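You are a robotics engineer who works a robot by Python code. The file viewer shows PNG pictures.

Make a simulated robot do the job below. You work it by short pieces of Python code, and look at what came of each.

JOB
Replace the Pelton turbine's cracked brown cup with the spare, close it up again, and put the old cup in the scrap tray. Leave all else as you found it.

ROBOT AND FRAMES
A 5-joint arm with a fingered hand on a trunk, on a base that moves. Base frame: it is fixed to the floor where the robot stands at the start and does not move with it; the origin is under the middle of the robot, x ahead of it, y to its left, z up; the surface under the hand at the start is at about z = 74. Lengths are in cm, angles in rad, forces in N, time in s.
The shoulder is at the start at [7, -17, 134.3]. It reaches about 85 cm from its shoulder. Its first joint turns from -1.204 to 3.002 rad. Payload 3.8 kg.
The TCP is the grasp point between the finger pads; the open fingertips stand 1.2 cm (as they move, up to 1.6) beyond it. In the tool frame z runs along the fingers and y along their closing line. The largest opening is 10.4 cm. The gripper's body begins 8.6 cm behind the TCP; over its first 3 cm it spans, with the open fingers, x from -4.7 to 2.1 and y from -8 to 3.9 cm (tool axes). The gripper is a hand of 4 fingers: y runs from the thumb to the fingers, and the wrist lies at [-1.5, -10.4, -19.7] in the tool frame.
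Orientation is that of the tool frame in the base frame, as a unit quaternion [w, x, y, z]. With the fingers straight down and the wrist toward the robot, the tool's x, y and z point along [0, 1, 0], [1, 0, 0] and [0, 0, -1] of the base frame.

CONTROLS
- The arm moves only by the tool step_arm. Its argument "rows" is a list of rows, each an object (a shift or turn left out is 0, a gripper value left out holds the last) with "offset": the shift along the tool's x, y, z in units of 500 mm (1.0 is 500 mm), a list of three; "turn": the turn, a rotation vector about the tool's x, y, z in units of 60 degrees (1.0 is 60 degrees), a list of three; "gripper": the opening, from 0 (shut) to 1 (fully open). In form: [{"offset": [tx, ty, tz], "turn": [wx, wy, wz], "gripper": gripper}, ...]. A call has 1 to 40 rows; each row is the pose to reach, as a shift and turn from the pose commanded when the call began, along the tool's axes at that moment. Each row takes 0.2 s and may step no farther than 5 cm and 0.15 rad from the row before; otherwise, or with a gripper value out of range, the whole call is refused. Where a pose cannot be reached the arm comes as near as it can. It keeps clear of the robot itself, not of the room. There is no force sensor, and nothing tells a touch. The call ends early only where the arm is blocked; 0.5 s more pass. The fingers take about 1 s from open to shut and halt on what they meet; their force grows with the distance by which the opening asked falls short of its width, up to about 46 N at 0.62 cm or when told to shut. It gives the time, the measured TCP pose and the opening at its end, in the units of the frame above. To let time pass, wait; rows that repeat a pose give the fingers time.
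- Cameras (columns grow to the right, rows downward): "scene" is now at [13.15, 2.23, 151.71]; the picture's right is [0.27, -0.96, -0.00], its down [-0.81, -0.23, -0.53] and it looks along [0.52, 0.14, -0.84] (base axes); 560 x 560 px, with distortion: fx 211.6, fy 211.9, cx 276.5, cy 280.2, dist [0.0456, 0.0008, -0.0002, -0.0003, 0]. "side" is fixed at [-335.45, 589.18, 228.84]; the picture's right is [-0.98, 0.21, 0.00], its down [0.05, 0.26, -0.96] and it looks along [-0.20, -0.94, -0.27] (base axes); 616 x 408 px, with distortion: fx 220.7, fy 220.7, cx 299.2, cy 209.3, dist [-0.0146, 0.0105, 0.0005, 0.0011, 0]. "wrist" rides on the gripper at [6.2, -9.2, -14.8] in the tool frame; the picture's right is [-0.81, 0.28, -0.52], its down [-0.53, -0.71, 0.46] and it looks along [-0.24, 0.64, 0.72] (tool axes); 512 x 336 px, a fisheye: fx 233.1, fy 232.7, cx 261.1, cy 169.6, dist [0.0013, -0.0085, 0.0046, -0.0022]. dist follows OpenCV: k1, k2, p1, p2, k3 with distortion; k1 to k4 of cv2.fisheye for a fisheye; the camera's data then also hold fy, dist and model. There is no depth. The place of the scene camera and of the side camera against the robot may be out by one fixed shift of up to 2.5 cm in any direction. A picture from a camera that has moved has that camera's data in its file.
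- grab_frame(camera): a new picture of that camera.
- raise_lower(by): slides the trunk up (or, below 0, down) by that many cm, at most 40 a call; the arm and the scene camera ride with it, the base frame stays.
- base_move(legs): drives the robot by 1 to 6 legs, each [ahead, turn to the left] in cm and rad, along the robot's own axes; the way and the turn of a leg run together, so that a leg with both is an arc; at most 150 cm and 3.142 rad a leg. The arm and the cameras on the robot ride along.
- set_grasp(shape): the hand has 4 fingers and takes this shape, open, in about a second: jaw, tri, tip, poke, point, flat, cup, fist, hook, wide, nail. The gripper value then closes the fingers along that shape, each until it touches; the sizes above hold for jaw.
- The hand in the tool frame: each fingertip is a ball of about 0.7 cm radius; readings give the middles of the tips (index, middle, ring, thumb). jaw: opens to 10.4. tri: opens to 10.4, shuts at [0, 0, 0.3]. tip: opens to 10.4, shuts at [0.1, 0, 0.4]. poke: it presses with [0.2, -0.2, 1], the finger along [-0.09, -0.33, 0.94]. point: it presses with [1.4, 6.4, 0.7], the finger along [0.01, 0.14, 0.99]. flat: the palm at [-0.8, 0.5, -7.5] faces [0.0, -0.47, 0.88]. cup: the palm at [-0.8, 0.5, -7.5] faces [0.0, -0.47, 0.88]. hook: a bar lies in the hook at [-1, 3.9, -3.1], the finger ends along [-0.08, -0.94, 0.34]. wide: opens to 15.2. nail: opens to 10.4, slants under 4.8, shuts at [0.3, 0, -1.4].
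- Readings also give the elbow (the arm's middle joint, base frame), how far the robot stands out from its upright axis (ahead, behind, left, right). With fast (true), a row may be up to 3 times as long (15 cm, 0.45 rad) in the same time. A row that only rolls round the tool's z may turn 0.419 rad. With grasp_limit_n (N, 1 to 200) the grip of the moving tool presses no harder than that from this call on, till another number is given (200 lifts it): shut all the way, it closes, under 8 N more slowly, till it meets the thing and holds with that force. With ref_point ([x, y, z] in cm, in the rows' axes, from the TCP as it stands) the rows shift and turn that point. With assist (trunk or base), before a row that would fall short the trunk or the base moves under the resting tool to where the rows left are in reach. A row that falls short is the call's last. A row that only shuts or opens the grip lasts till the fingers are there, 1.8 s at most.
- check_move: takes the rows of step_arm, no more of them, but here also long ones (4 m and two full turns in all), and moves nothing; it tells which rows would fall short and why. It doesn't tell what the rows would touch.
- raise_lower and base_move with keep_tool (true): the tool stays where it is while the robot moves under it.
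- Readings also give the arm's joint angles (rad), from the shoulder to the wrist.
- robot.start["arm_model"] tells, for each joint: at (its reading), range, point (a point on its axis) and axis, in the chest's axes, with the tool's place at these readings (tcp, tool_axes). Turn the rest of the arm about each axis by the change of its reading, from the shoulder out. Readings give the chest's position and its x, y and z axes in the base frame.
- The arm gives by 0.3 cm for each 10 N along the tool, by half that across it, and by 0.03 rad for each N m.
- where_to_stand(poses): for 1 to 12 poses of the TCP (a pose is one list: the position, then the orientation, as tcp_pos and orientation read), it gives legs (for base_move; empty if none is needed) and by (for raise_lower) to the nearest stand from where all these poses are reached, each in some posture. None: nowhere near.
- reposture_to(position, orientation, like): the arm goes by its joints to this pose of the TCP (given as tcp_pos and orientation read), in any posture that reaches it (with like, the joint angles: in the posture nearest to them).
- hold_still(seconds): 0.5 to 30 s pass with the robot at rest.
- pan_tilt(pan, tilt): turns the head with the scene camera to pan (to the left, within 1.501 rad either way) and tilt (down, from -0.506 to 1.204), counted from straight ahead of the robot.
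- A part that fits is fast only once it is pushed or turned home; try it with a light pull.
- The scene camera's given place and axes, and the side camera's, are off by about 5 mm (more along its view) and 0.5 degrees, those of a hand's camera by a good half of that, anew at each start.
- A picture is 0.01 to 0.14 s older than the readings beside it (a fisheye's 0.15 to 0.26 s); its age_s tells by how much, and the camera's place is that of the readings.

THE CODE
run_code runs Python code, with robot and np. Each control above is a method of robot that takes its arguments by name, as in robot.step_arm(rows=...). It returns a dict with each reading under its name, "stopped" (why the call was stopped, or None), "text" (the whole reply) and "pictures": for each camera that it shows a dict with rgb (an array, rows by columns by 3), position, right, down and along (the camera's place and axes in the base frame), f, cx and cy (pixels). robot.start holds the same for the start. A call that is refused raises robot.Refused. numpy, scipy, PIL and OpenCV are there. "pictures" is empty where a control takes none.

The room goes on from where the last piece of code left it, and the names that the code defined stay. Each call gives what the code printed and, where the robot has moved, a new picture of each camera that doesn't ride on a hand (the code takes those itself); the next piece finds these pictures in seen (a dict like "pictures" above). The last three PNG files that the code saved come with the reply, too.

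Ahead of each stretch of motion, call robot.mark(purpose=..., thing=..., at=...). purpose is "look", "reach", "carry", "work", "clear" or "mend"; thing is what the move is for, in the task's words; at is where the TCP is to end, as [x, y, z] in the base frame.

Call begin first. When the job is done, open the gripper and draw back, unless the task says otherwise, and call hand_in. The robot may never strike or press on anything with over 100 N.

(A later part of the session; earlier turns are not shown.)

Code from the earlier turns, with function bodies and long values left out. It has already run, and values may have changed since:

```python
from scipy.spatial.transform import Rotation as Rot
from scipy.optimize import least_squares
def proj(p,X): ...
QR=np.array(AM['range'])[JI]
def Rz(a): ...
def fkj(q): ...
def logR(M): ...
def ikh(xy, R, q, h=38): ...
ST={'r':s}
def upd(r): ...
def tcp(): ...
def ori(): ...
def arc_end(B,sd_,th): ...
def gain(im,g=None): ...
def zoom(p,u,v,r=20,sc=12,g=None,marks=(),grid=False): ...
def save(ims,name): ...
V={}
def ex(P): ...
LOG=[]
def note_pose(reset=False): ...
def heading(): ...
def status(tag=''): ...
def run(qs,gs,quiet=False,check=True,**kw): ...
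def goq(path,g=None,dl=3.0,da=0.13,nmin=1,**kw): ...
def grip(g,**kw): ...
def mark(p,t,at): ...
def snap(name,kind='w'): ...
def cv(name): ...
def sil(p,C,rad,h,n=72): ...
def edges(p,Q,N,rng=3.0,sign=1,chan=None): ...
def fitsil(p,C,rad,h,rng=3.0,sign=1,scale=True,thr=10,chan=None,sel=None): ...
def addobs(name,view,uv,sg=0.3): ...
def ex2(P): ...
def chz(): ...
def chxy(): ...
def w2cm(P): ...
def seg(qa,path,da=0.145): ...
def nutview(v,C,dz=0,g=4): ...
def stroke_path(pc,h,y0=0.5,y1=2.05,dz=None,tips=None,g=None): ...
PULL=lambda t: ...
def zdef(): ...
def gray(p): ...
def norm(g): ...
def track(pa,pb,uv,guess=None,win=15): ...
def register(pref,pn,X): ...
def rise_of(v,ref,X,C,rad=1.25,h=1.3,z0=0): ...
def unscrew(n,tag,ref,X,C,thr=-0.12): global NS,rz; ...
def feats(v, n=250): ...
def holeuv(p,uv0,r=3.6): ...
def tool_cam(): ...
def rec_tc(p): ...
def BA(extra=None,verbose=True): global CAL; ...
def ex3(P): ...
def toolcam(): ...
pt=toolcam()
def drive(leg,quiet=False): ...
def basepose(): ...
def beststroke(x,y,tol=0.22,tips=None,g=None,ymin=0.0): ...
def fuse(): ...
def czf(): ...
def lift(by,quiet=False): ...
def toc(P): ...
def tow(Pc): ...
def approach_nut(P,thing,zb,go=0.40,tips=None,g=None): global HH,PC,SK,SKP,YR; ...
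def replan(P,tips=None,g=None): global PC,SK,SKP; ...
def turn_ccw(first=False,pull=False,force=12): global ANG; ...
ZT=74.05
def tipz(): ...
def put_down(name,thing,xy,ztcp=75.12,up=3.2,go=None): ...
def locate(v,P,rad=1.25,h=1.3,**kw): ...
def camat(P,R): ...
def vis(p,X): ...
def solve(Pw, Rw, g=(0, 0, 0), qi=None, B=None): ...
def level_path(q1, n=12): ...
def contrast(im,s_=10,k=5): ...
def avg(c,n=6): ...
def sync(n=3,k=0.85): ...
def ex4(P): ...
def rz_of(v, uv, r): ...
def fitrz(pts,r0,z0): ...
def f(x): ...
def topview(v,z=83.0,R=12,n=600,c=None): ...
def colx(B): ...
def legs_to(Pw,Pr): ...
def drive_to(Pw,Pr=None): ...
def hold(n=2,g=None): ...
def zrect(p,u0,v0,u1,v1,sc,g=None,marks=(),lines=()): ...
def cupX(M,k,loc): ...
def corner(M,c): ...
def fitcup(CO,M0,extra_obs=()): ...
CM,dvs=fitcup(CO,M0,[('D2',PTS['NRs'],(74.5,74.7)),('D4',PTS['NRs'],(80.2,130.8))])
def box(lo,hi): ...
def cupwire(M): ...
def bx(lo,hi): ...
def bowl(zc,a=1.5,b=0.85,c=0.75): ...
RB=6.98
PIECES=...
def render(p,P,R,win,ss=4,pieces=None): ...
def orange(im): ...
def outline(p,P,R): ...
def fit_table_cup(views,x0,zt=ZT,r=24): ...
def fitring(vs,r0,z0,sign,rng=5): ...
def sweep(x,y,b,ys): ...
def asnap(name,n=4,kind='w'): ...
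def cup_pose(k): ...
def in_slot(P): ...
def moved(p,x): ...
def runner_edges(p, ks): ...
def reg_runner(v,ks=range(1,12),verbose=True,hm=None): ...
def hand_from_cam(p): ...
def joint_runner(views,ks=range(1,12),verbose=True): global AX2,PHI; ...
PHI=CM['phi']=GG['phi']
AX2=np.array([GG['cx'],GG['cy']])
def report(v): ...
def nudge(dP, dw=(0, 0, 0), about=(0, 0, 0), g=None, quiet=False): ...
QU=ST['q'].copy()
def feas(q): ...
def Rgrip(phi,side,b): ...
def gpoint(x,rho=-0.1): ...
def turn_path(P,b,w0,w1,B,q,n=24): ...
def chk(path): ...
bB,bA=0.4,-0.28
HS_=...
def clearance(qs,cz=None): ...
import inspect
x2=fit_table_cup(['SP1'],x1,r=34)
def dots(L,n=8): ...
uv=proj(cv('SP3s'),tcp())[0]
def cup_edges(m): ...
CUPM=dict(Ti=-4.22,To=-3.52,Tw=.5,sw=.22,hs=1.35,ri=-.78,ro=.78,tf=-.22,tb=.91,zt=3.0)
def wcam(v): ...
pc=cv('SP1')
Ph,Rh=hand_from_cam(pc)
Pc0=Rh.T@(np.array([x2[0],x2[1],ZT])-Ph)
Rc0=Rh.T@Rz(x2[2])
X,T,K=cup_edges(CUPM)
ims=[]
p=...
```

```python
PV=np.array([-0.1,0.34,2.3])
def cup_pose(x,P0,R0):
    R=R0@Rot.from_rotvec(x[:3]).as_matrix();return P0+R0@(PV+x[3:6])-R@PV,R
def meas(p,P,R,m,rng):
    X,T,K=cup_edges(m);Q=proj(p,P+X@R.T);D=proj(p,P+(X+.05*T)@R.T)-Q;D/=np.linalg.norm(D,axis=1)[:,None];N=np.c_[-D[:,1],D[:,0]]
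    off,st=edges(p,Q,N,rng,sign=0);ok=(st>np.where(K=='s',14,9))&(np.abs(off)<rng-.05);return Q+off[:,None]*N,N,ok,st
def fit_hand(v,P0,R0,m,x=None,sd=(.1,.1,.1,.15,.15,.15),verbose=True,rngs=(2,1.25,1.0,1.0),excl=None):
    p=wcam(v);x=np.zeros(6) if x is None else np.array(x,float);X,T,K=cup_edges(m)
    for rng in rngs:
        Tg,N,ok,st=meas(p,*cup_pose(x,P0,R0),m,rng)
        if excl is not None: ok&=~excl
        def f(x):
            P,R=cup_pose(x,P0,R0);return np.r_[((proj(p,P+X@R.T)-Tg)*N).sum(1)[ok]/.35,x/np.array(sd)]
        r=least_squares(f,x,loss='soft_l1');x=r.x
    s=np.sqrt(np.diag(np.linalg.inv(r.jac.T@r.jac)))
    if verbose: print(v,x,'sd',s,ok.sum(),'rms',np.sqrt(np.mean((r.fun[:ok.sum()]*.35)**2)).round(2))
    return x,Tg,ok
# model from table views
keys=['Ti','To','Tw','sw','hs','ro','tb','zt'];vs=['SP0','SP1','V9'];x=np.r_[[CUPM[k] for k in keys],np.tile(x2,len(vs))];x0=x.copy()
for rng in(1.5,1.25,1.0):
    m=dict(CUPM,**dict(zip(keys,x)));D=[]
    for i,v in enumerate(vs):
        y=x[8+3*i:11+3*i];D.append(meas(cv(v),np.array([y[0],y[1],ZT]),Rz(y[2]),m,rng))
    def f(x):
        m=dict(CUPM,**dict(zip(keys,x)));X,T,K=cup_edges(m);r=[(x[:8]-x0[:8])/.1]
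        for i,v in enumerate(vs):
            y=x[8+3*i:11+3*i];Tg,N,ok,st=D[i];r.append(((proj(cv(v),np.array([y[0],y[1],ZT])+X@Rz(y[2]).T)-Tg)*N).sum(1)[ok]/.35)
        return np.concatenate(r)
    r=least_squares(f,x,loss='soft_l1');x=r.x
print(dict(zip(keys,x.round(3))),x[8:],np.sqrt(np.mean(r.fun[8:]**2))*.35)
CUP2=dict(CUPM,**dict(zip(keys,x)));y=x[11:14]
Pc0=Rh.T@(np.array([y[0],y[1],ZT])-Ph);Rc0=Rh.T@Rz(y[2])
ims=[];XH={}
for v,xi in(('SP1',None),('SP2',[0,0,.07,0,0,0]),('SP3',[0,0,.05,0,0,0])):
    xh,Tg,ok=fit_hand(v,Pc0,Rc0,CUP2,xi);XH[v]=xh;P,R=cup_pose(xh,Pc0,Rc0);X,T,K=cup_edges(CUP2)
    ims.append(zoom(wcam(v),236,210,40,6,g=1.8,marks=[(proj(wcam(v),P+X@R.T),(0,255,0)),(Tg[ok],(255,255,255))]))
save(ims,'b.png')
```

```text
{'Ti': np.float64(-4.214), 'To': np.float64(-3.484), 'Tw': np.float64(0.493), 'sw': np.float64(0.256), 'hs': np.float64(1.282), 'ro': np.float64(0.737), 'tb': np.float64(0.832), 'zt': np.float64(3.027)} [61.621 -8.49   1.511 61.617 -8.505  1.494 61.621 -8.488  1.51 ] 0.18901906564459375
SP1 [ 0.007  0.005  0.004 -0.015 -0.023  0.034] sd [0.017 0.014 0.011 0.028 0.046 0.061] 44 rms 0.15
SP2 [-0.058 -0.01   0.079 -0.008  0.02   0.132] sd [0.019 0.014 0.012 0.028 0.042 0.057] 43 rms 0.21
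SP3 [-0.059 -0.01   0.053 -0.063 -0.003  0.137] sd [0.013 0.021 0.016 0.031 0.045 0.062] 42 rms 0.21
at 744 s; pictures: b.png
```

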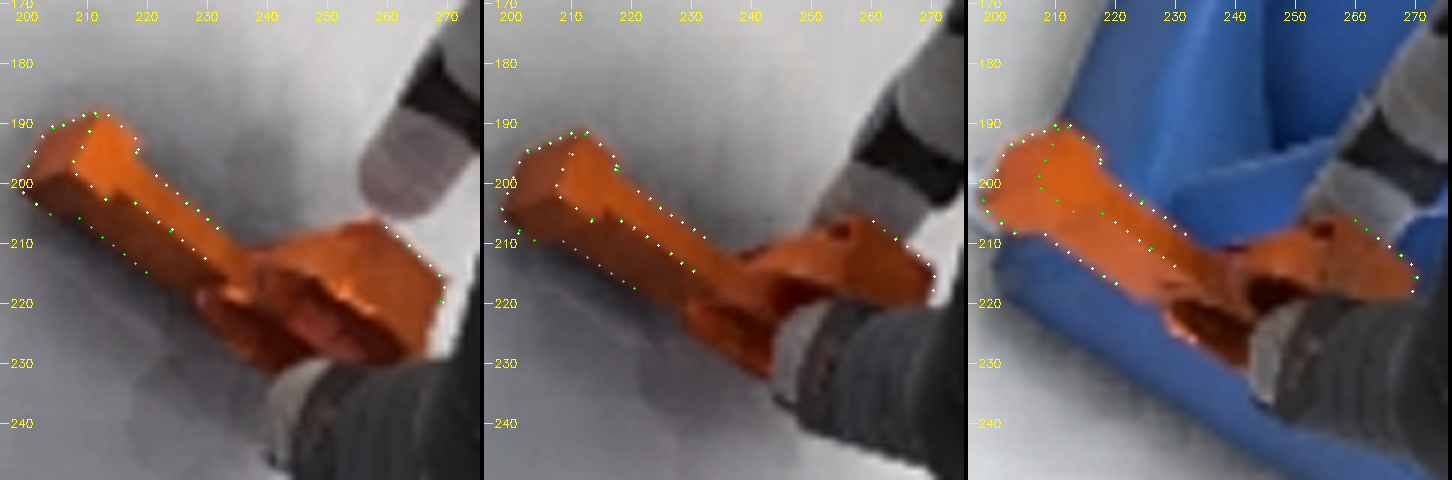

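```python
xh=XH['SP3']-XH['SP1']*0.5;PH,RH=cup_pose(xh,Pc0,Rc0)
RW=Rz(PHI)@RH.T;print(logR(RW@Rgrip(PHI,'A',bA).T))
PCUP=np.r_[AX2[:2]+Rz(PHI)[:2,:2]@[RB,0],CM['zm']];TW=PCUP-RW@PH;print(TW)
print(fuse())
for Pr in[(40,-33),(39,-31),(38,-30),(41,-34),(37,-28),(42,-32)]:
    legs,E=legs_to(TW,Pr)
    try:
        q,c=solve(PCUP,RW,PH,qi=QU,B=E);lp=level_path(q,20);zs=[fkj(a)[0][2]+ST['cz'] for a in lp]
        print(Pr,np.round(legs,2).tolist(),E,q,round(c,1),'z',min(zs).round(1),zs[-1].round(1),'cl',clearance(lp),'margin',np.min(np.minimum(np.array(lp)-QR[:,0],QR[:,1]-np.array(lp)),0))
    except Exception as e: print(Pr,legs,E,e)
print(fkj(ST['q'])[0])
```

```text
[ 0.057 -0.024 -0.048]
[48.475  6.147 84.361]
[ 9.614 -9.643  0.707]
(40, -33) [[-11.418909594599436, 0.48531145609112863]] [  3.036 -18.84    1.193] no solution [ 40.    -33.     84.361] [-1.509  2.711  2.171 -1.283  2.812]
(39, -31) [[-9.018757647904971, 0.4431878888826981]] [  4.258 -16.807   1.15 ] no solution [ 39.    -31.     84.361] [-1.479  2.731  2.262 -1.349  2.785]
(38, -30) [[-7.400393968439745, 0.4241944097179137]] [  5.161 -15.484   1.131] no solution [ 38.    -30.     84.361] [-1.416  2.729  2.407 -1.419  2.776]
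(41, -34) [[-13.0538039668804, 0.502823206680185]] [  2.192 -20.214   1.21 ] no solution [ 41.    -34.     84.361] [-1.545  2.725  2.101 -1.241  2.849]
(37, -28) [[-5.062554292231863, 0.3795718718331138]] [  6.475 -13.575   1.087] no solution [ 37.    -28.     84.361] [-1.352  2.74   2.525 -1.484  2.73 ]
(42, -32) [[-12.360322001500224, 0.45072338658565264]] [  2.313 -19.487   1.158] no solution [ 42.    -32.     84.361] [-1.561  2.797  2.113 -1.266  2.873]
[ 39.825 -32.869 -35.785]
at 744 s; pictures: none, as the robot has not moved
```

```python
B=fuse()
def trysolve(P,R,g,E,qi):
    try:
        q,c=solve(P,R,g,qi=qi,B=E);m=np.minimum(q-QR[:,0],QR[:,1]-q)
        _,_,_,sn=ikh(fkj(q)[0][:2],fkj(q)[1],q);return q,c,m.min(),sn
    except Exception: return None
res=[]
for a in np.arange(-24,6,2.):
    row=''
    for t in np.arange(-.2,.61,.05):
        E=arc_end(B,a,t);s=trysolve(PCUP,RW,PH,E,QU)
        row+=('%4.2f '%s[2]) if s else '  .  '
        if s: res.append((a,t,E,s))
    print('%5.0f'%a,row)
print('      '+' '.join('%4.2f'%t for t in np.arange(-.2,.61,.05)))
for a,t,E,s in sorted(res,key=lambda r:-r[3][2])[:8]: print(a,round(t,2),E,s,fkj(s[0])[0])
```

```text
-24   .    .    .    .    .    .    .    .    .    .    .    .    .    .    .    .    .  
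  -22   .    .    .    .    .    .    .    .    .    .    .    .    .    .    .    .    .  
  -20   .    .    .    .    .    .    .    .    .    .    .    .    .    .    .    .    .  
  -18   .    .    .    .    .    .    .    .    .    .    .    .    .    .    .    .    .  
  -16   .    .    .    .    .    .    .    .    .    .    .    .    .    .    .    .    .  
  -14   .    .    .    .    .    .    .    .    .    .    .    .    .    .    .    .    .  
  -12   .    .    .    .    .    .    .    .    .    .    .    .    .    .    .    .    .  
  -10   .    .    .    .    .    .    .    .    .    .    .    .    .    .    .    .    .  
   -8   .    .    .    .    .    .    .    .    .    .    .    .    .    .    .    .    .  
   -6   .    .    .    .    .    .    .    .    .    .    .    .    .    .    .    .    .  
   -4   .    .    .    .    .    .    .    .    .    .    .    .    .    .    .    .    .  
   -2   .    .    .    .    .    .    .    .    .    .    .    .    .    .    .    .    .  
    0   .    .    .    .    .    .    .    .    .    .    .    .    .    .    .    .    .  
    2   .    .    .    .    .    .    .    .    .    .    .    .    .    .    .    .    .  
    4   .    .    .    .    .    .    .    .    .    .    .    .    .    .    .    .    .  
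      -0.20 -0.15 -0.10 -0.05 -0.00 0.05 0.10 0.15 0.20 0.25 0.30 0.35 0.40 0.45 0.50 0.55 0.60
at 744 s; pictures: none, as the robot has not moved
```

```python
for h in(0.5,0.65,0.8,0.92):
    print('heading',h,'   y:',' '.join('%4d'%y for y in range(-44,-15,2)))
    for x_ in range(26,52,3):
        row=''
        for y in range(-44,-15,2):
            E=np.r_[TW[:2]-Rz(h)[:2,:2]@[x_,y],h];s=trysolve(PCUP,RW,PH,E,QU);row+=('%4.2f '%s[2]) if s else '  .  '
        print('   x',x_,'          ',row)
print(B)
```

```text
heading 0.5    y:  -44  -42  -40  -38  -36  -34  -32  -30  -28  -26  -24  -22  -20  -18  -16
   x 26            0.26 0.26 0.25 0.25 0.25 0.24 0.24 0.23 0.20 0.08   .    .    .    .    .  
   x 29            0.27 0.27 0.27 0.27 0.26 0.26 0.26 0.21 0.10   .    .    .    .    .    .  
   x 32            0.29 0.29 0.28 0.28 0.28 0.29 0.24 0.14 0.03   .    .    .    .    .    .  
   x 35            0.30 0.30 0.30 0.30 0.30 0.30 0.21 0.11 0.02   .    .    .    .    .    .  
   x 38            0.31 0.32 0.32 0.32 0.32 0.29 0.21 0.13 0.05   .    .    .    .    .    .  
   x 41            0.33 0.33 0.33 0.34 0.34 0.31 0.23 0.16 0.10 0.04   .    .    .    .    .  
   x 44            0.34 0.35 0.35 0.35 0.36 0.34 0.28 0.22 0.16 0.11 0.07   .    .    .    .  
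   x 47            0.36 0.36 0.36 0.37 0.38 0.39 0.34 0.29 0.24 0.14 0.02   .    .    .    .  
   x 50            0.37 0.38 0.38 0.39 0.39 0.37 0.30 0.22 0.14 0.04   .    .    .    .    .  
heading 0.65    y:  -44  -42  -40  -38  -36  -34  -32  -30  -28  -26  -24  -22  -20  -18  -16
   x 26            0.32 0.32 0.32 0.32 0.32 0.32 0.32 0.32 0.30 0.20 0.05   .    .    .    .  
   x 29            0.33 0.33 0.33 0.32 0.32 0.32 0.30 0.19 0.05   .    .    .    .    .    .  
   x 32            0.33 0.33 0.33 0.33 0.33 0.28 0.17 0.05   .    .    .    .    .    .    .  
   x 35            0.33 0.33 0.33 0.33 0.31 0.22 0.12 0.02   .    .    .    .    .    .    .  
   x 38            0.33 0.33 0.33 0.33 0.30 0.21 0.13 0.05   .    .    .    .    .    .    .  
   x 41            0.33 0.33 0.33 0.33 0.31 0.24 0.17 0.11 0.06   .    .    .    .    .    .  
   x 44            0.33 0.33 0.33 0.33 0.33 0.29 0.23 0.18 0.14 0.10   .    .    .    .    .  
   x 47            0.33 0.33 0.33 0.34 0.34 0.34 0.31 0.23 0.12   .    .    .    .    .    .  
   x 50            0.34 0.34 0.34 0.34 0.34 0.29 0.21 0.12 0.03   .    .    .    .    .    .  
heading 0.8    y:  -44  -42  -40  -38  -36  -34  -32  -30  -28  -26  -24  -22  -20  -18  -16
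   x 26            0.42 0.43 0.44 0.46 0.48 0.51 0.57 0.66 0.57 0.05   .    .    .    .    .  
   x 29            0.40 0.40 0.41 0.42 0.43 0.45 0.48 0.58   .    .    .    .    .    .    .  
   x 32            0.37 0.38 0.38 0.38 0.33 0.22 0.09   .    .    .    .    .    .    .    .  
   x 35            0.35 0.35 0.35 0.33 0.23 0.13 0.03   .    .    .    .    .    .    .    .  
   x 38            0.34 0.33 0.33 0.30 0.22 0.14 0.07   .    .    .    .    .    .    .    .  
   x 41            0.32 0.31 0.31 0.30 0.26 0.20 0.14 0.09 0.05 0.02   .    .    .    .    .  
   x 44            0.30 0.30 0.29 0.29 0.28 0.26 0.22 0.18 0.06   .    .    .    .    .    .  
   x 47            0.29 0.28 0.28 0.27 0.26 0.24 0.18 0.08   .    .    .    .    .    .    .  
   x 50            0.27 0.27 0.26 0.25 0.24 0.17 0.08   .    .    .    .    .    .    .    .  
heading 0.92    y:  -44  -42  -40  -38  -36  -34  -32  -30  -28  -26  -24  -22  -20  -18  -16
   x 26            0.55 0.61 0.69 0.75 0.56 0.14   .    .    .    .    .    .    .    .    .  
   x 29            0.49 0.52 0.58 0.71 0.70 0.27   .    .    .    .    .    .    .    .    .  
   x 32            0.42 0.43 0.44 0.45 0.41 0.19   .    .    .    .    .    .    .    .    .  
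   x 35            0.37 0.36 0.35 0.25 0.16 0.06   .    .    .    .    .    .    .    .    .  
   x 38            0.32 0.32 0.31 0.25 0.18 0.11 0.05   .    .    .    .    .    .    .    .  
   x 41            0.29 0.28 0.26 0.25 0.23 0.18 0.14 0.11   .    .    .    .    .    .    .  
   x 44            0.25 0.24 0.23 0.21 0.19 0.16 0.11 0.02   .    .    .    .    .    .    .  
   x 47            0.22 0.21 0.19 0.17 0.15 0.11 0.04   .    .    .    .    .    .    .    .  
   x 50            0.19 0.18 0.16 0.14 0.11 0.04   .    .    .    .    .    .    .    .    .  
[ 9.614 -9.643  0.707]
at 744 s; pictures: none, as the robot has not moved
```

```python
from scipy.optimize import minimize
def plan_legs(B,E,n=3):
    best=None
    def end(x):
        C=B
        for a,t in x.reshape(-1,2): C=arc_end(C,a,t)
        return C
    rs=np.random.RandomState(0)
    for k in range(25):
        x0=(rs.randn(n,2)*[10,.5]).ravel()
        r=minimize(lambda x:np.hypot(x[0::2],x[1::2]*35).sum(),x0,constraints={'type':'eq','fun':lambda x:(end(x)-E)*[1,1,30]},method='SLSQP')
        if r.success:
            C=B;cm=-99
            for a,t in r.x.reshape(-1,2):
                for s in np.linspace(0,1,6): cm=max(cm,colx(arc_end(C,a*s,t*s)))
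                C=arc_end(C,a,t)
            if cm<19 and (best is None or r.fun<best[0]): best=(r.fun,r.x.reshape(-1,2),cm)
    return best
E=np.array([-2.,-4.5,0.89])
for n in(2,3): print(n,plan_legs(B,E,n))
s=trysolve(PCUP,RW,PH,E,QU);print(s,fkj(s[0])[0]);qU=s[0]
lp=level_path(qU,20);zs=[fkj(a)[0][2]+ST['cz'] for a in lp];print(np.round(zs,1),clearance(lp),np.min(np.minimum(np.array(lp)-QR[:,0],QR[:,1]-np.array(lp)),0))
print(np.array(lp)[::3]);print({k:v for k,v in ST['r'].items() if k not in('text','pictures')})
```

```text
2 (np.float64(157.3984313217863), array([[-40.09 ,  -1.936],
       [ 26.312,   2.118]]), np.float64(15.461991946912113))
3 (np.float64(77.27657178738629), array([[ -8.974,  -0.683],
       [-20.627,   0.446],
       [ 21.297,   0.42 ]]), np.float64(15.461991946912113))
(array([-0.933,  2.138,  2.391, -1.003,  1.913]), np.float64(117.85323016024824), np.float64(0.12186275440155647), np.float64(0.028995034651172907)) [ 40.043 -32.522 -33.493]
[95.8 96.2 96.2 96.  95.7 95.3 94.8 94.4 94.  93.7 93.5 93.4 93.6 93.9 94.4 95.2 96.1 97.  97.7 97.5] (np.float64(8.0), 'FR', 7, (0, 2, 0.3)) [0.088 0.261 0.122 1.004 1.089]
[[-1.064  2.305  1.608  0.927  0.145]
 [-0.964  2.144  1.725  0.734  0.371]
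 [-0.908  1.994  1.841  0.474  0.562]
 [-0.869  1.859  1.964  0.17   0.735]
 [-0.834  1.762  2.1   -0.167  0.921]
 [-0.807  1.759  2.25  -0.534  1.183]
 [-0.86   1.992  2.379 -0.896  1.673]]
{'stopped': None, 'clock': 743.7, 'tcp_pos': [61.22, -8.72, 95.01], 'orientation': [0.102, -0.674, 0.725, 0.097], 'gripper_width': 0.65, 'shape': 'tip', 'fingertips': [[0.18, 0.87, 0.42], [-0.81, -0.2, -5.88], [-2.46, -0.51, -6.58], [0.11, -1.21, 0.31]], 'joint angles': [-1.108, 2.356, 0.0, 1.566, 0.0, 0.977, 0.065], 'elbow': [58.88, -21.48, 138.83], 'trunk travel left (down, up)': [-76.2, 17.8], 'robot x, y, heading': [9.22, -9.75, 0.705], 'stands out': [50.4, 27.2, 30.9, 49.8], 'chest position': [9.62, -9.66, 130.9], 'chest axes': [[0.7588, 0.6513, -0.0002], [-0.6513, 0.7588, 0.0005], [0.0005, -0.0003, 1.0]], 'head pan, tilt': [-0.75, 1.002]}
at 744 s; pictures: none, as the robot has not moved
```

```python
E=np.array([-2.6,-5.6,0.89]);c_,L,cm=plan_legs(B,E,3);print(L,cm)
s=trysolve(PCUP,RW,PH,E,QU);qU=s[0];print(s)
Pr=fkj(qU)[0];C=B
for a,t in L:
    for s_ in(.5,1): D=arc_end(C,a*s_,t*s_);print(D,(D[:2]+Rz(D[2])[:2,:2]@Pr[:2]).round(1))
    C=arc_end(C,a,t)
mark('carry','spare cup',[TW[0],TW[1],97])
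goq(level_path(qU,20))
def drive_legs(L):
    r=upd(robot.base_move(legs=[[float(a),float(t)] for a,t in L]));note_pose(True)
    if r['stopped']: print(r['text']);raise Exception('base stopped')
    status('drive')
drive_legs(L)
p=asnap('SP4',6);s=asnap('SP4s',3,'s');print(fuse(),ST['r']['gripper_width'],TW)
save([gain(p['rgb'],1.5),zoom(cv('SP4'),236,210,42,4,g=1.8)],'a.png')
```

```text
[[ -7.88   -0.667]
 [-20.762   0.397]
 [ 19.238   0.453]] 15.461991946912113
(array([-0.953,  2.225,  2.361, -0.984,  2.001]), np.float64(117.87507741754638), np.float64(0.15243184324578607), np.float64(0.026134465734993294))
[  6.252 -11.661   0.374] [ 56.5 -26.6]
[  2.414 -12.468   0.041] [ 45.  -43.1]
[ -7.849 -13.912   0.239] [ 39.9 -35.5]
[-17.626 -17.35    0.437] [ 33.4 -29.1]
[ -9.445 -12.329   0.664] [ 43.  -12.3]
[-2.6  -5.6   0.89] [48.5  6.1]
 t 748.1 tcp [62.04 -7.26 97.35] w 0.64 dq [-0.    -0.003 -0.003  0.001 -0.001] drot [ 0.001 -0.001  0.001] chest [  9.681  -9.528 130.864] [9.55, -9.65, 131.07]
drive t 753.2 tcp [48.34  6.95 97.41] w 0.63 dq [ 0.002 -0.007 -0.001  0.001 -0.004] drot [0.    0.001 0.   ] chest [ -2.548  -5.583 130.924] [-2.61, -5.65, 131.02]
[-2.61  -5.65   0.905] 0.63 [48.475  6.147 84.361]
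at 753 s; pictures: scene, side, a.png
```

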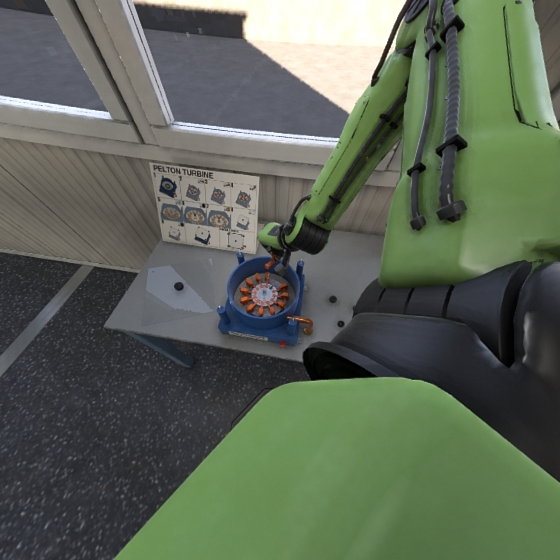

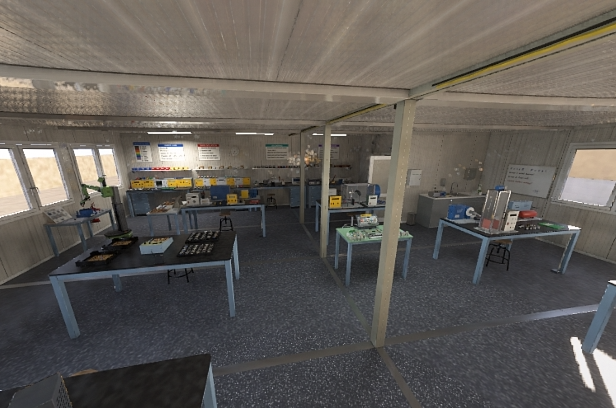

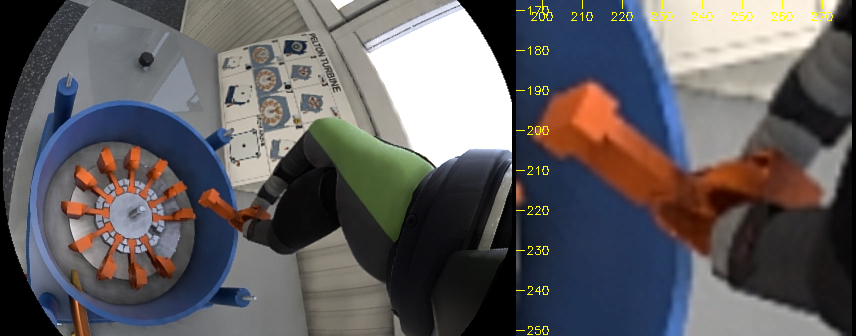

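```python
def show_fit(v,xh,Tg=None,ok=None,sc=8):
    P,R=cup_pose(xh,Pc0,Rc0);X,T,K=cup_edges(CUP2);mk=[(proj(wcam(v),P+X@R.T),(0,255,0))]
    if Tg is not None: mk.append((Tg[ok],(255,255,255)))
    return zoom(wcam(v),236,210,42,sc,g=1.8,marks=mk)
xh,Tg,ok=fit_hand('SP4',Pc0,Rc0,CUP2,XH['SP3']+[0,0,-.03,0,0,0]);XH['SP4']=xh
print(ST['r']['fingertips'])
save([show_fit('SP4',xh,Tg,ok),zoom(wcam('SP4'),236,210,42,8,g=1.8)],'b.png')
print(globals().get('GG'));g=joint_runner(['SP4','U7','U6'])
pc=cv('SP4');uv=proj(pc,[AX2[0],AX2[1],83])[0]
def slotwire(g,k=0,z=None):
    z=g['zs'] if z is None else z;Ti,Tw,sw=g['Ti'],g['Tw'],g['sw'];To=3.56
    pts=np.array([(4.5,-sw),(To,-sw),(To,-Tw),(Ti,-Tw),(Ti,Tw),(To,Tw),(To,sw),(4.5,sw)])
    X=np.vstack([np.linspace(pts[i],pts[i+1],4) for i in range(7)]);return np.c_[X,np.full(len(X),z)]@Rz(g['phi']+k*np.pi/6).T+[g['cx'],g['cy'],0]
save([zoom(pc,uv[0]+10,uv[1]+10,40,9,g=1.6,marks=[(proj(pc,slotwire(g)),(0,255,0))]),zoom(pc,uv[0]+10,uv[1]+10,40,9,g=1.6)],'c.png')
```

```text
SP4 [-0.06   0.029  0.027 -0.105 -0.03   0.186] sd [0.011 0.012 0.01  0.031 0.05  0.069] 48 rms 0.15
[[0.18, 0.87, 0.42], [-0.81, -0.2, -5.88], [-2.46, -0.51, -6.58], [0.11, -1.21, 0.31]]
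{'zs': np.float64(82.89157009488449), 'Ti': np.float64(2.680587764163471), 'Tw': np.float64(0.610409963997288), 'sw': np.float64(0.3658591853372579), 'cx': np.float64(42.485905629427116), 'cy': np.float64(9.504426924973131), 'phi': np.float64(-0.5422380800354645)}
SP4 [-0.     0.001  0.    -0.137 -0.032  0.031] 165
U7 [ 0.    -0.001  0.001  0.057  0.061 -0.238] 165
U6 [ 0.    -0.    -0.    -0.09   0.091  0.104] 164
{'zs': (82.963, 0.148), 'Ti': (2.679, 0.018), 'Tw': (0.612, 0.006), 'sw': (0.368, 0.006), 'cx': (42.507, 0.054), 'cy': (9.507, 0.05), 'phi': (-0.542, 0.002)}
at 753 s; pictures: b.png, c.png
```

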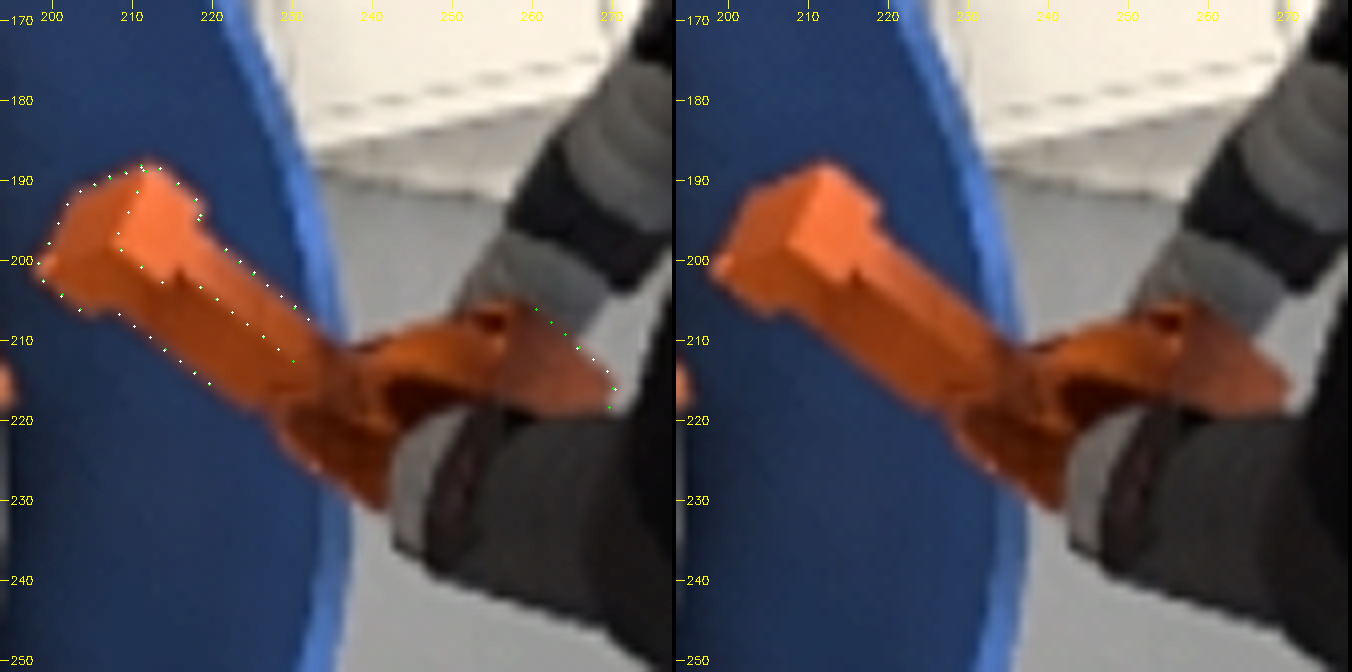

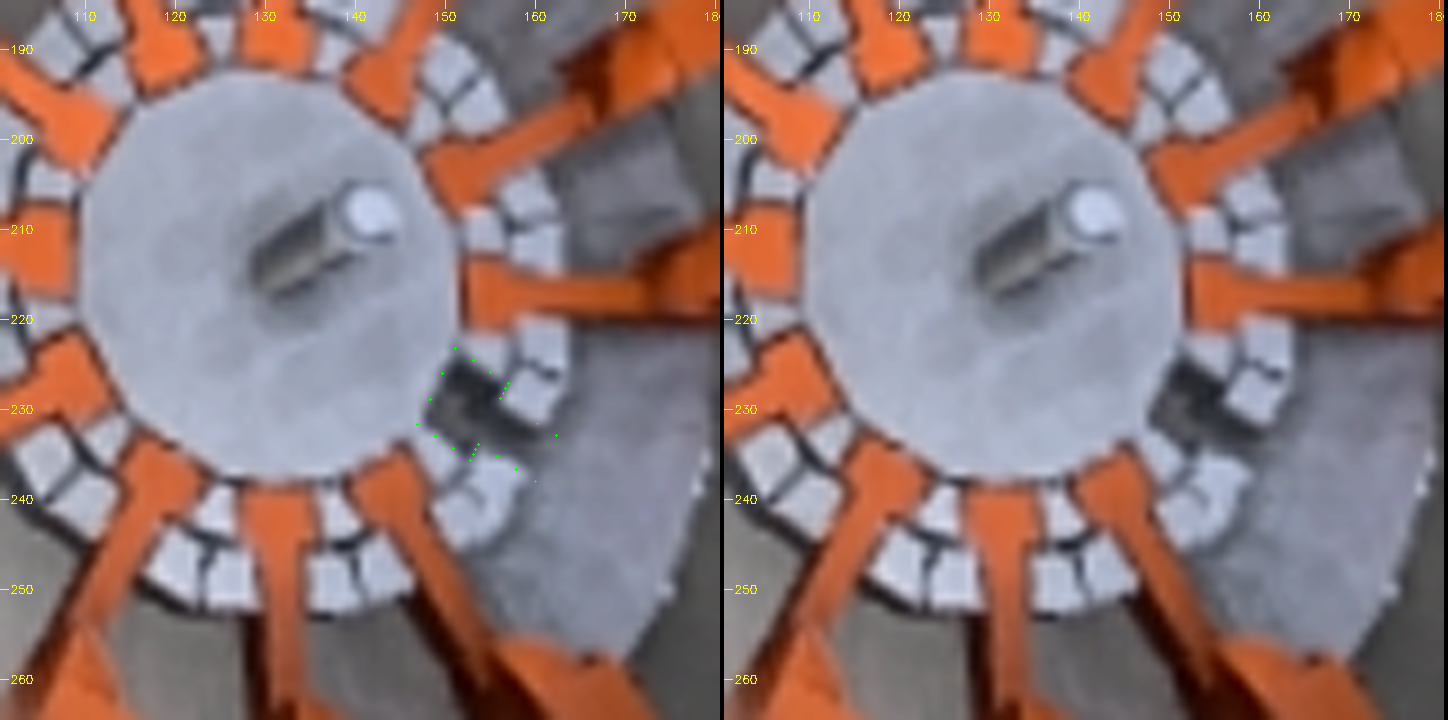

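```python
GS=g
ROOT=np.array([-3.85,0,0.])
def cup_state(v,g=None,xh=None):
    g=GS if g is None else g;xh=XH[v] if xh is None else xh
    PH,RH=cup_pose(xh,Pc0,Rc0);Ph,Rh=hand_from_cam(cv(v));P=Ph+Rh@PH;R=Rh@RH;Rs=Rz(g['phi']);C=np.array([g['cx'],g['cy'],0])
    root=Rs.T@(P+R@ROOT-C);e=logR(Rs.T@R)
    print(v,'root (rho,tau,z)',root,'above slot %.2f'%(root[2]-g['zs']),'rot err',e,'block',Rs.T@(P+R@PV-C));return root,e,PH+RH@ROOT
root,e,ab=cup_state('SP4')
RHO=3.12
dP=Rz(PHI)@np.array([RHO-root[0],-root[1],0]);dw=-Rz(PHI)@e
q1,dz=nudge(dP,dw,about=ab);print(dP,dw,q1,q1-ST['q'])
p0,R0,_=fkj(ST['q']);p1,R1,_=fkj(q1);zr=root[2]+(p1+R1@ab)[2]-(p0+R0@ab)[2];print('root z after',zr,'clear at seat',clearance([q1],ST['cz']-(zr-81.6)))
mark('carry','spare cup',[TW[0],TW[1],87])
goq(q1,nmin=2)
lift(GS['zs']+1.0-zr)
p=asnap('SP5',6)
xh,Tg,ok=fit_hand('SP5',Pc0,Rc0,CUP2,XH['SP4']);XH['SP5']=xh
save([show_fit('SP5',xh,Tg,ok),zoom(wcam('SP5'),220,210,42,8,g=1.8)],'b.png');save([gain(p['rgb'],1.5)],'a.png')
```

```text
SP4 root (rho,tau,z) [ 2.45   0.418 95.024] above slot 12.06 rot err [ 0.003  0.042 -0.01 ] block [ 6.297  0.715 97.164]
nudge dz -0.19
[ 0.358 -0.704  0.   ] [-0.024 -0.035  0.01 ] [-0.962  2.217  2.369 -1.022  1.961] [-0.009 -0.007  0.008 -0.038 -0.04 ]
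root z after 93.90551142490091 clear at seat (np.float64(1.5), 'NR', 0, (6.2, -9.2, -15.5))
 t 754.7 tcp [48.28  6.18 97.34] w 0.63 dq [-0.003 -0.    -0.002  0.003 -0.003] drot [ 0.106  0.257 -0.083] chest [ -2.893  -5.742 130.887] [-2.78, -5.67, 130.91]
lift t 756.4 tcp [48.34  6.23 87.35] w 0.63 dq [-0.003  0.001 -0.001  0.001 -0.001] drot [ 0.105  0.255 -0.083] chest [ -2.833  -5.691 120.897] [-2.73, -5.64, 121.03]
SP5 [-0.04   0.013  0.021 -0.084 -0.032  0.183] sd [0.011 0.015 0.012 0.034 0.051 0.068] 47 rms 0.26
at 756 s; pictures: scene, side, b.png, a.png
```

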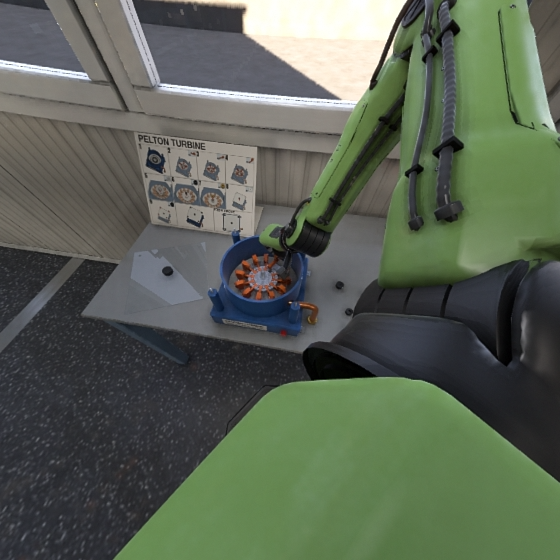

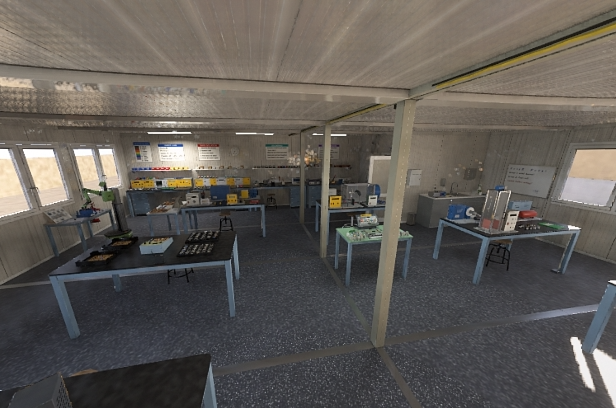

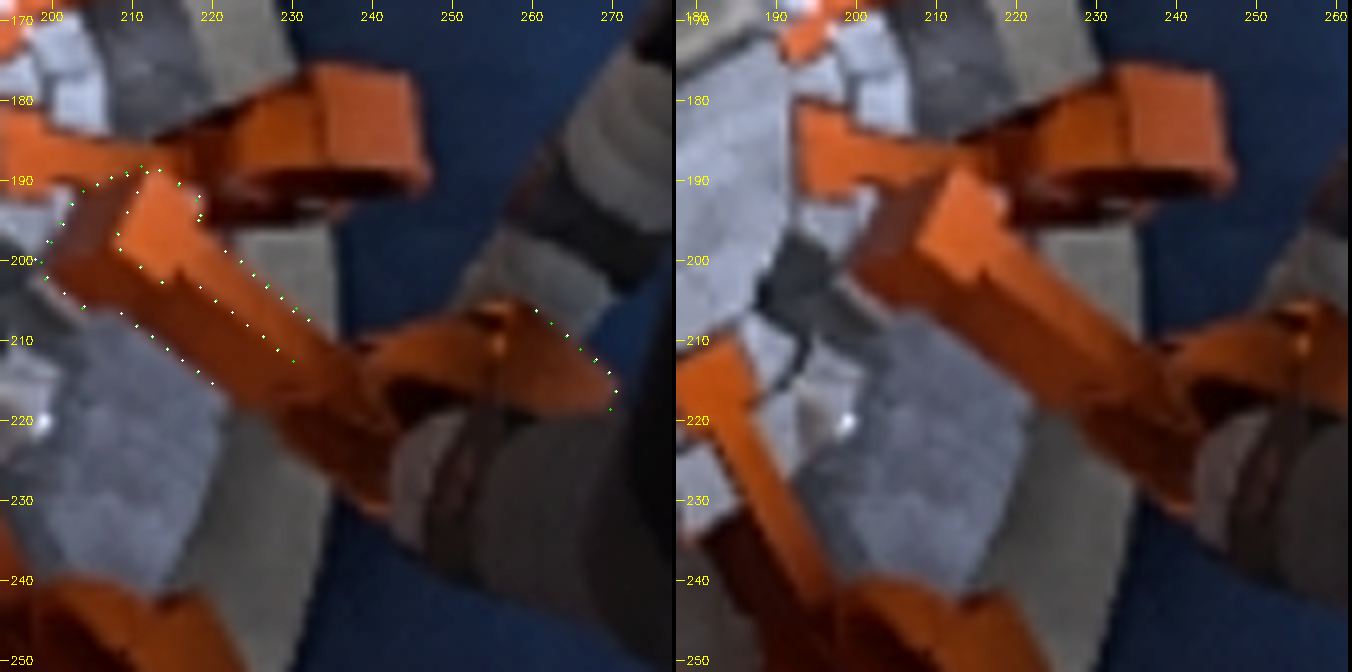

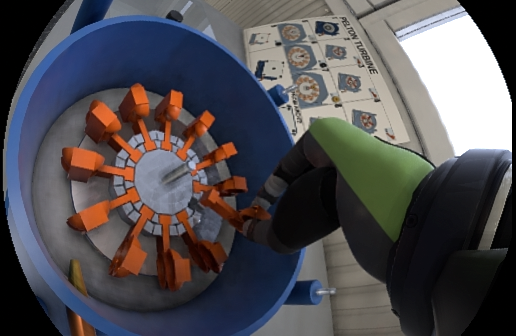

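```python
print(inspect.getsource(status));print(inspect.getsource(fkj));print(HS_)
import builtins
mine=['R0','p0','p1','R1','X','T','K','E','B','C','D','L','g','s','m','keys','PH','RH','RW','TW','PV','ROOT','RHO','vs','x0','Pr','e','ab','Ph','Rh','Q','P','R','res','lp','zs','x','y','r','f','q','c','t','a','h','n','pc','p','ok','dz','dP','dw','root','Tg','cm','GS','XH','meas','dots','uv','im','ims']
import types,dis
for n_,f_ in list(globals().items()):
    if isinstance(f_,types.FunctionType):
        def names(co):
            o={i.argval for i in dis.get_instructions(co) if i.opname=='LOAD_GLOBAL'}
            for k in co.co_consts:
                if isinstance(k,types.CodeType): o|=names(k)
            return o
        u=names(f_.__code__)&set(mine)
        if u: print(n_,u)
```

```text
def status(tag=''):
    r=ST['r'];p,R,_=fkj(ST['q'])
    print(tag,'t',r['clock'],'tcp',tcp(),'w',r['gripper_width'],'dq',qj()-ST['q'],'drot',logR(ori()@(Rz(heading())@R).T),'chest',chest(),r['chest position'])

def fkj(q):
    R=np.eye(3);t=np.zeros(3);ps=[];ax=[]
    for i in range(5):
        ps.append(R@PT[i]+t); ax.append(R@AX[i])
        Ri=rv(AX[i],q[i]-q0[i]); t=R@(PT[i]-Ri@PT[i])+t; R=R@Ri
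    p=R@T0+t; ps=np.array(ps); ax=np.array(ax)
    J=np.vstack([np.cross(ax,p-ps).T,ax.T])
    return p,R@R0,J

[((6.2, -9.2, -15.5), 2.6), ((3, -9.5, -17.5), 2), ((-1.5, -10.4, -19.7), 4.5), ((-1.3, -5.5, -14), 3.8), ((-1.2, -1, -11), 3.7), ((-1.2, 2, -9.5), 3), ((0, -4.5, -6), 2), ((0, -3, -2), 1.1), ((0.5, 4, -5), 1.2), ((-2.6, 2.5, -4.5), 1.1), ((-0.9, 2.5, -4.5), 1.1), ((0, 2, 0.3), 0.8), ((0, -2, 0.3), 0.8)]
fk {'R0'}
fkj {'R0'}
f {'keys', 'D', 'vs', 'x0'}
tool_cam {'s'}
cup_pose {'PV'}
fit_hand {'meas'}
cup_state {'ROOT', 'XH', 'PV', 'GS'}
at 756 s; pictures: none, as the robot has not moved
```

```python
R0_bad=R0.copy()
am=robot.start['arm_model'];A=np.array(am['tool_axes'],float);print(A)
for cand in(A,A.T):
    R0=cand;print(logR(ori()@(Rz(heading())@fkj(ST['q'])[1]).T))
q_prev=qU.copy()
Rr=fkj(q_prev)[1]@np.linalg.inv(R0);R0=Rr.T@R0_bad;print(R0)   # exact original value
print(np.abs(R0@R0.T-np.eye(3)).max());status()
R0_GOOD=R0.copy()
pa,ra,_=fkj(q_prev);pb,rb,_=fkj(ST['q']);W=R0.T@R0_bad
ra_b,rb_b=ra@W,rb@W
CMD=(pa+ra@(ra_b.T@(pb-pa)),ra@(ra_b.T@rb_b));print('cmd error',CMD[0]-pb,logR(CMD[1]@rb.T))
print(np.array([l[1]-l[0] for l in LOG[-4:]]))
GS=joint_runner(['SP5','SP4','U7','U6'])
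for v in('SP4','SP5'): cup_state(v)
cup_state('SP5',xh=(XH['SP4']+XH['SP5'])/2)
```

```text
[[ 0.  1. -0.]
 [ 1.  0.  0.]
 [ 0. -0. -1.]]
[-0.002  0.001  0.002]
[-0.002  0.001  0.002]
[[ 0.  1.  0.]
 [ 1.  0. -0.]
 [-0.  0. -1.]]
5.0000000362260266e-08
 t 756.4 tcp [48.34  6.23 87.35] w 0.63 dq [-0.003  0.001 -0.001  0.001 -0.001] drot [-0.002  0.001  0.002] chest [ -2.833  -5.691 120.897] [-2.73, -5.64, 121.03]
cmd error [-0.054  0.053 -0.129] [0.001 0.001 0.002]
[[-0.    -0.003 -0.003  0.001 -0.001]
 [ 0.002 -0.007 -0.001  0.001 -0.004]
 [-0.003 -0.    -0.002  0.003 -0.003]
 [-0.003  0.001 -0.001  0.001 -0.001]]
SP5 [-0.001 -0.001  0.001 -0.074 -0.003  0.061] 159
SP4 [-0.     0.001  0.    -0.111 -0.028 -0.001] 165
U7 [ 0.    -0.001  0.     0.081  0.075 -0.311] 165
U6 [-0.    -0.    -0.001 -0.061  0.111  0.059] 164
{'zs': (82.973, 0.118), 'Ti': (2.67, 0.016), 'Tw': (0.61, 0.005), 'sw': (0.363, 0.005), 'cx': (42.517, 0.056), 'cy': (9.501, 0.049), 'phi': (-0.543, 0.002)}
SP4 root (rho,tau,z) [ 2.457  0.434 94.991] above slot 12.02 rot err [ 0.003  0.042 -0.009] block [ 6.304  0.733 97.131]
SP5 root (rho,tau,z) [ 3.092 -0.069 84.68 ] above slot 1.71 rot err [ 0.018 -0.019 -0.005] block [ 6.8    0.211 87.055]
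SP5 root (rho,tau,z) [ 3.064 -0.104 84.715] above slot 1.74 rot err [ 0.007 -0.011 -0.002] block [ 6.79   0.213 87.057]
at 756 s; pictures: none, as the robot has not moved
```

```python
GS=joint_runner(['SP5','SP4','U7','U6','U4','U5'])
Rs=Rz(GS['phi']);Cs=np.array([GS['cx'],GS['cy'],0])
Ph,Rh=hand_from_cam(cv('U4'));Pseat=Cs+Rs@[3.115+3.85,0,GS['zs']-CUP2['hs']]
Pu=Rh.T@(Pseat-Ph);Ru=Rh.T@Rs;print('old cup PV in tool',Pu+Ru@PV,'root',Pu+Ru@ROOT)
for v in('SP3','SP4','SP5'):
    P_,R_=cup_pose(XH[v],Pc0,Rc0);print(v,P_+R_@PV,P_+R_@ROOT)
ims=[]
for v in('U4','U5','U6'):
    xh,Tg,ok=fit_hand(v,Pu,Ru,CUP2,None,sd=(.1,.1,.1,.3,.3,.3));P_,R_=cup_pose(xh,Pu,Ru);X,T,K=cup_edges(CUP2)
    Ph,Rh=hand_from_cam(cv(v));print(v,'PV',P_+R_@PV,'root in slot',Rs.T@(Ph+Rh@(P_+R_@ROOT)-Cs))
    ims.append(zoom(wcam(v),236,210,40,6,g=2.2,marks=[(proj(wcam(v),P_+X@R_.T),(0,255,0)),(Tg[ok],(255,255,255))]))
save(ims,'b.png')
for l in LOG:
    if l[7]=='tip' and l[6]<1.3: print(l[2],l[6],l[8][[0,3]].tolist())
```

```text
SP5 [-0.001 -0.001  0.001 -0.063 -0.024  0.041] 159
SP4 [-0.001  0.001  0.    -0.103 -0.049 -0.016] 165
U7 [ 0.    -0.001  0.     0.09   0.055 -0.35 ] 165
U6 [-0.     0.    -0.001 -0.049  0.09   0.032] 164
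U4 [-0.001 -0.     0.001 -0.044  0.094 -0.013] 164
U5 [-0.    -0.001 -0.     0.016  0.046  0.083] 162
{'zs': (82.968, 0.095), 'Ti': (2.668, 0.014), 'Tw': (0.606, 0.004), 'sw': (0.361, 0.004), 'cx': (42.519, 0.05), 'cy': (9.467, 0.055), 'phi': (-0.543, 0.001)}
old cup PV in tool [-0.044 -0.151  0.382] root [ 4.045 -0.488  2.004]
SP3 [0.114 0.087 0.427] [ 4.313 -0.574  1.609]
SP4 [0.141 0.061 0.368] [ 4.397 -0.503  1.384]
SP5 [0.121 0.058 0.377] [ 4.367 -0.437  1.472]
U4 [ 0.023 -0.216 -0.038 -0.718 -0.831  1.947] sd [0.025 0.02  0.015 0.134 0.23  0.401] 30 rms 0.52
U4 PV [ 0.327 -0.989 -1.657] root in slot [ 2.968 -0.634 82.877]
U5 [ 0.043 -0.014  0.031  0.022  0.135  0.017] sd [0.016 0.018 0.016 0.074 0.143 0.239] 31 rms 0.34
U5 PV [-0.069 -0.016  0.369] root in slot [ 3.193  0.116 82.535]
U6 [-0.025 -0.027  0.05   0.003  0.273 -0.004] sd [0.017 0.016 0.014 0.058 0.126 0.194] 31 rms 0.33
U6 PV [-0.047  0.122  0.386] root in slot [ 3.202 -0.027 83.449]
[48.56  6.26 84.29] 0.81 [[0.11, 0.95, 0.48], [-0.01, -1.17, 0.22]]
[48.51  6.5  85.05] 0.81 [[0.11, 0.95, 0.48], [-0.01, -1.17, 0.22]]
[48.62  6.33 86.11] 0.81 [[0.11, 0.95, 0.48], [-0.01, -1.17, 0.22]]
[48.49  6.45 95.07] 0.81 [[0.11, 0.95, 0.48], [-0.01, -1.17, 0.22]]
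[ 54.27 -43.5   95.15] 0.81 [[0.14, 0.89, 0.38], [-0.01, -1.17, 0.22]]
[ 54.17 -43.51  77.28] 0.83 [[0.14, 0.89, 0.38], [0.14, -1.18, 0.29]]
[61.49 -8.78 76.7 ] 0.96 [[0.17, 0.98, 0.36], [0.01, -1.22, 0.16]]
[61.4  -8.62 88.72] 0.97 [[0.17, 0.98, 0.36], [0.01, -1.22, 0.16]]
[61.47 -8.85 82.05] 0.84 [[0.17, 0.98, 0.36], [0.09, -1.17, 0.36]]
[61.5  -8.8  76.74] 0.68 [[0.17, 0.98, 0.36], [0.09, -1.1, 0.38]]
[61.09 -8.68 76.77] 0.78 [[0.18, 0.87, 0.42], [-0.09, -1.17, 0.26]]
[61.22 -8.72 95.01] 0.65 [[0.18, 0.87, 0.42], [0.11, -1.21, 0.31]]
[62.04 -7.26 97.35] 0.64 [[0.18, 0.87, 0.42], [0.11, -1.21, 0.31]]
[48.34  6.95 97.41] 0.63 [[0.18, 0.87, 0.42], [0.11, -1.21, 0.31]]
[48.28  6.18 97.34] 0.63 [[0.18, 0.87, 0.42], [0.11, -1.21, 0.31]]
[48.34  6.23 87.35] 0.63 [[0.18, 0.87, 0.42], [0.11, -1.21, 0.31]]
at 756 s; pictures: b.png
```

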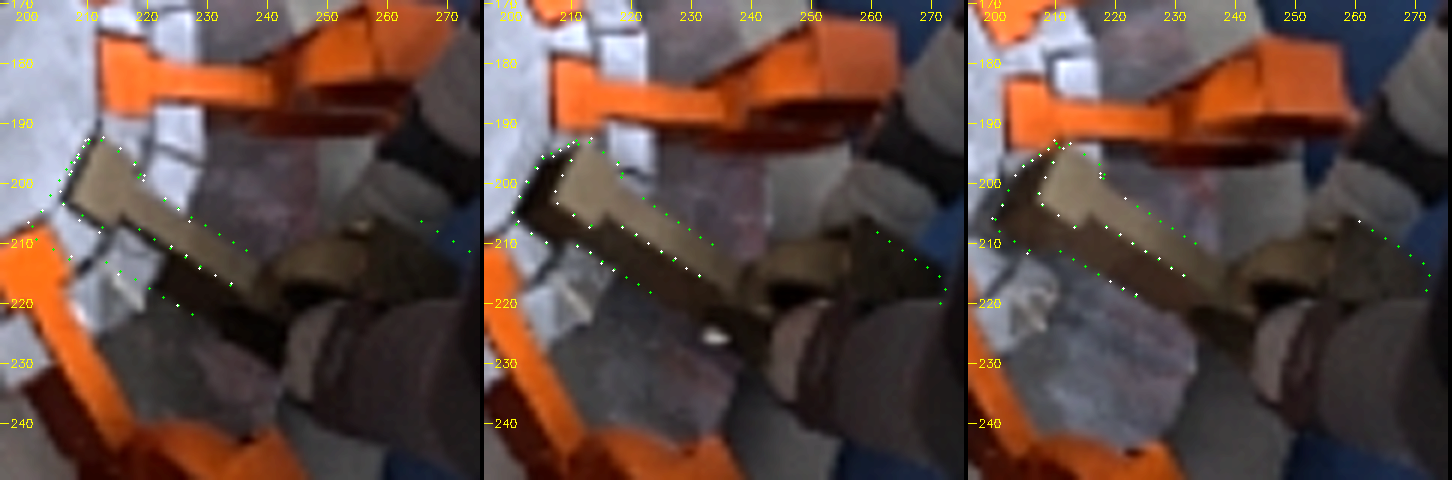

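```python
root,e,ab=cup_state('SP5',xh=(XH['SP4']+XH['SP5'])/2)
q1,dz=nudge(Rz(PHI)@np.array([-0.02,0.05,0]),-Rz(PHI)@e*0.7,about=ab)
_p,_r,_=fkj(q1)
row={'offset':[float(v) for v in CMD[1].T@(_p-CMD[0])/50],'turn':[float(v) for v in Rot.from_matrix(CMD[1].T@_r).as_rotvec()/(np.pi/3)],'gripper':0.0};print(row)
mark('carry','spare cup',[48.4,6.25,84.3])
upd(robot.step_arm(rows=[row]));ST['q']=q1;note_pose();status()
lift(-1.45)
def look_cup(name,prev,n=6):
    global GS
    asnap(name,n);xh,Tg,ok=fit_hand(name,Pc0,Rc0,CUP2,XH[prev],rngs=(1.25,1.0,1.0));XH[name]=xh
    GS=joint_runner([name,'SP5','SP4','U7']);o=cup_state(name);pc=cv(name)
    save([show_fit(name,xh,Tg,ok),zoom(pc,208,204,21,16,g=1.8,marks=[(proj(pc,slotwire(GS)),(0,255,0))])],'b.png');return o
root,e,ab=look_cup('SP6','SP5')
```

```text
SP5 root (rho,tau,z) [ 3.068 -0.093 84.693] above slot 1.72 rot err [ 0.007 -0.011 -0.002] block [ 6.793  0.225 87.035]
nudge dz -0.17
{'offset': [-0.0006343665706052898, 0.002232547158167178, 0.001770984735783474], 'turn': [0.004700806251019817, 0.006336885707979257, 0.00020486483621884408], 'gripper': 0.0}
 t 757.7 tcp [48.55  6.2  87.23] w 0.63 dq [-0.001 -0.003 -0.    -0.    -0.004] drot [-0.001  0.001 -0.   ] chest [ -2.659  -5.778 120.975] [-2.69, -5.68, 121.02]
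lift t 758.6 tcp [48.63  6.15 85.89] w 0.63 dq [-0.003 -0.002 -0.002  0.002 -0.003] drot [-0.001  0.001 -0.   ] chest [ -2.579  -5.828 119.635] [-2.72, -5.73, 119.73]
SP6 [-0.037  0.002  0.019 -0.026  0.051  0.079] sd [0.023 0.016 0.014 0.047 0.083 0.111] 30 rms 0.15
SP6 [-0.001 -0.    -0.    -0.     0.167  0.022] 157
SP5 [-0.001 -0.001  0.001 -0.116 -0.023  0.083] 159
SP4 [-0.     0.001 -0.    -0.144 -0.034  0.026] 165
U7 [ 0.    -0.001  0.     0.054  0.057 -0.247] 165
{'zs': (82.919, 0.111), 'Ti': (2.685, 0.015), 'Tw': (0.612, 0.005), 'sw': (0.363, 0.005), 'cx': (42.512, 0.053), 'cy': (9.51, 0.046), 'phi': (-0.543, 0.002)}
SP6 root (rho,tau,z) [ 3.191  0.182 83.034] above slot 0.12 rot err [ 0.016 -0.021 -0.005] block [ 6.893  0.465 85.419]
at 759 s; pictures: scene, side, b.png
```

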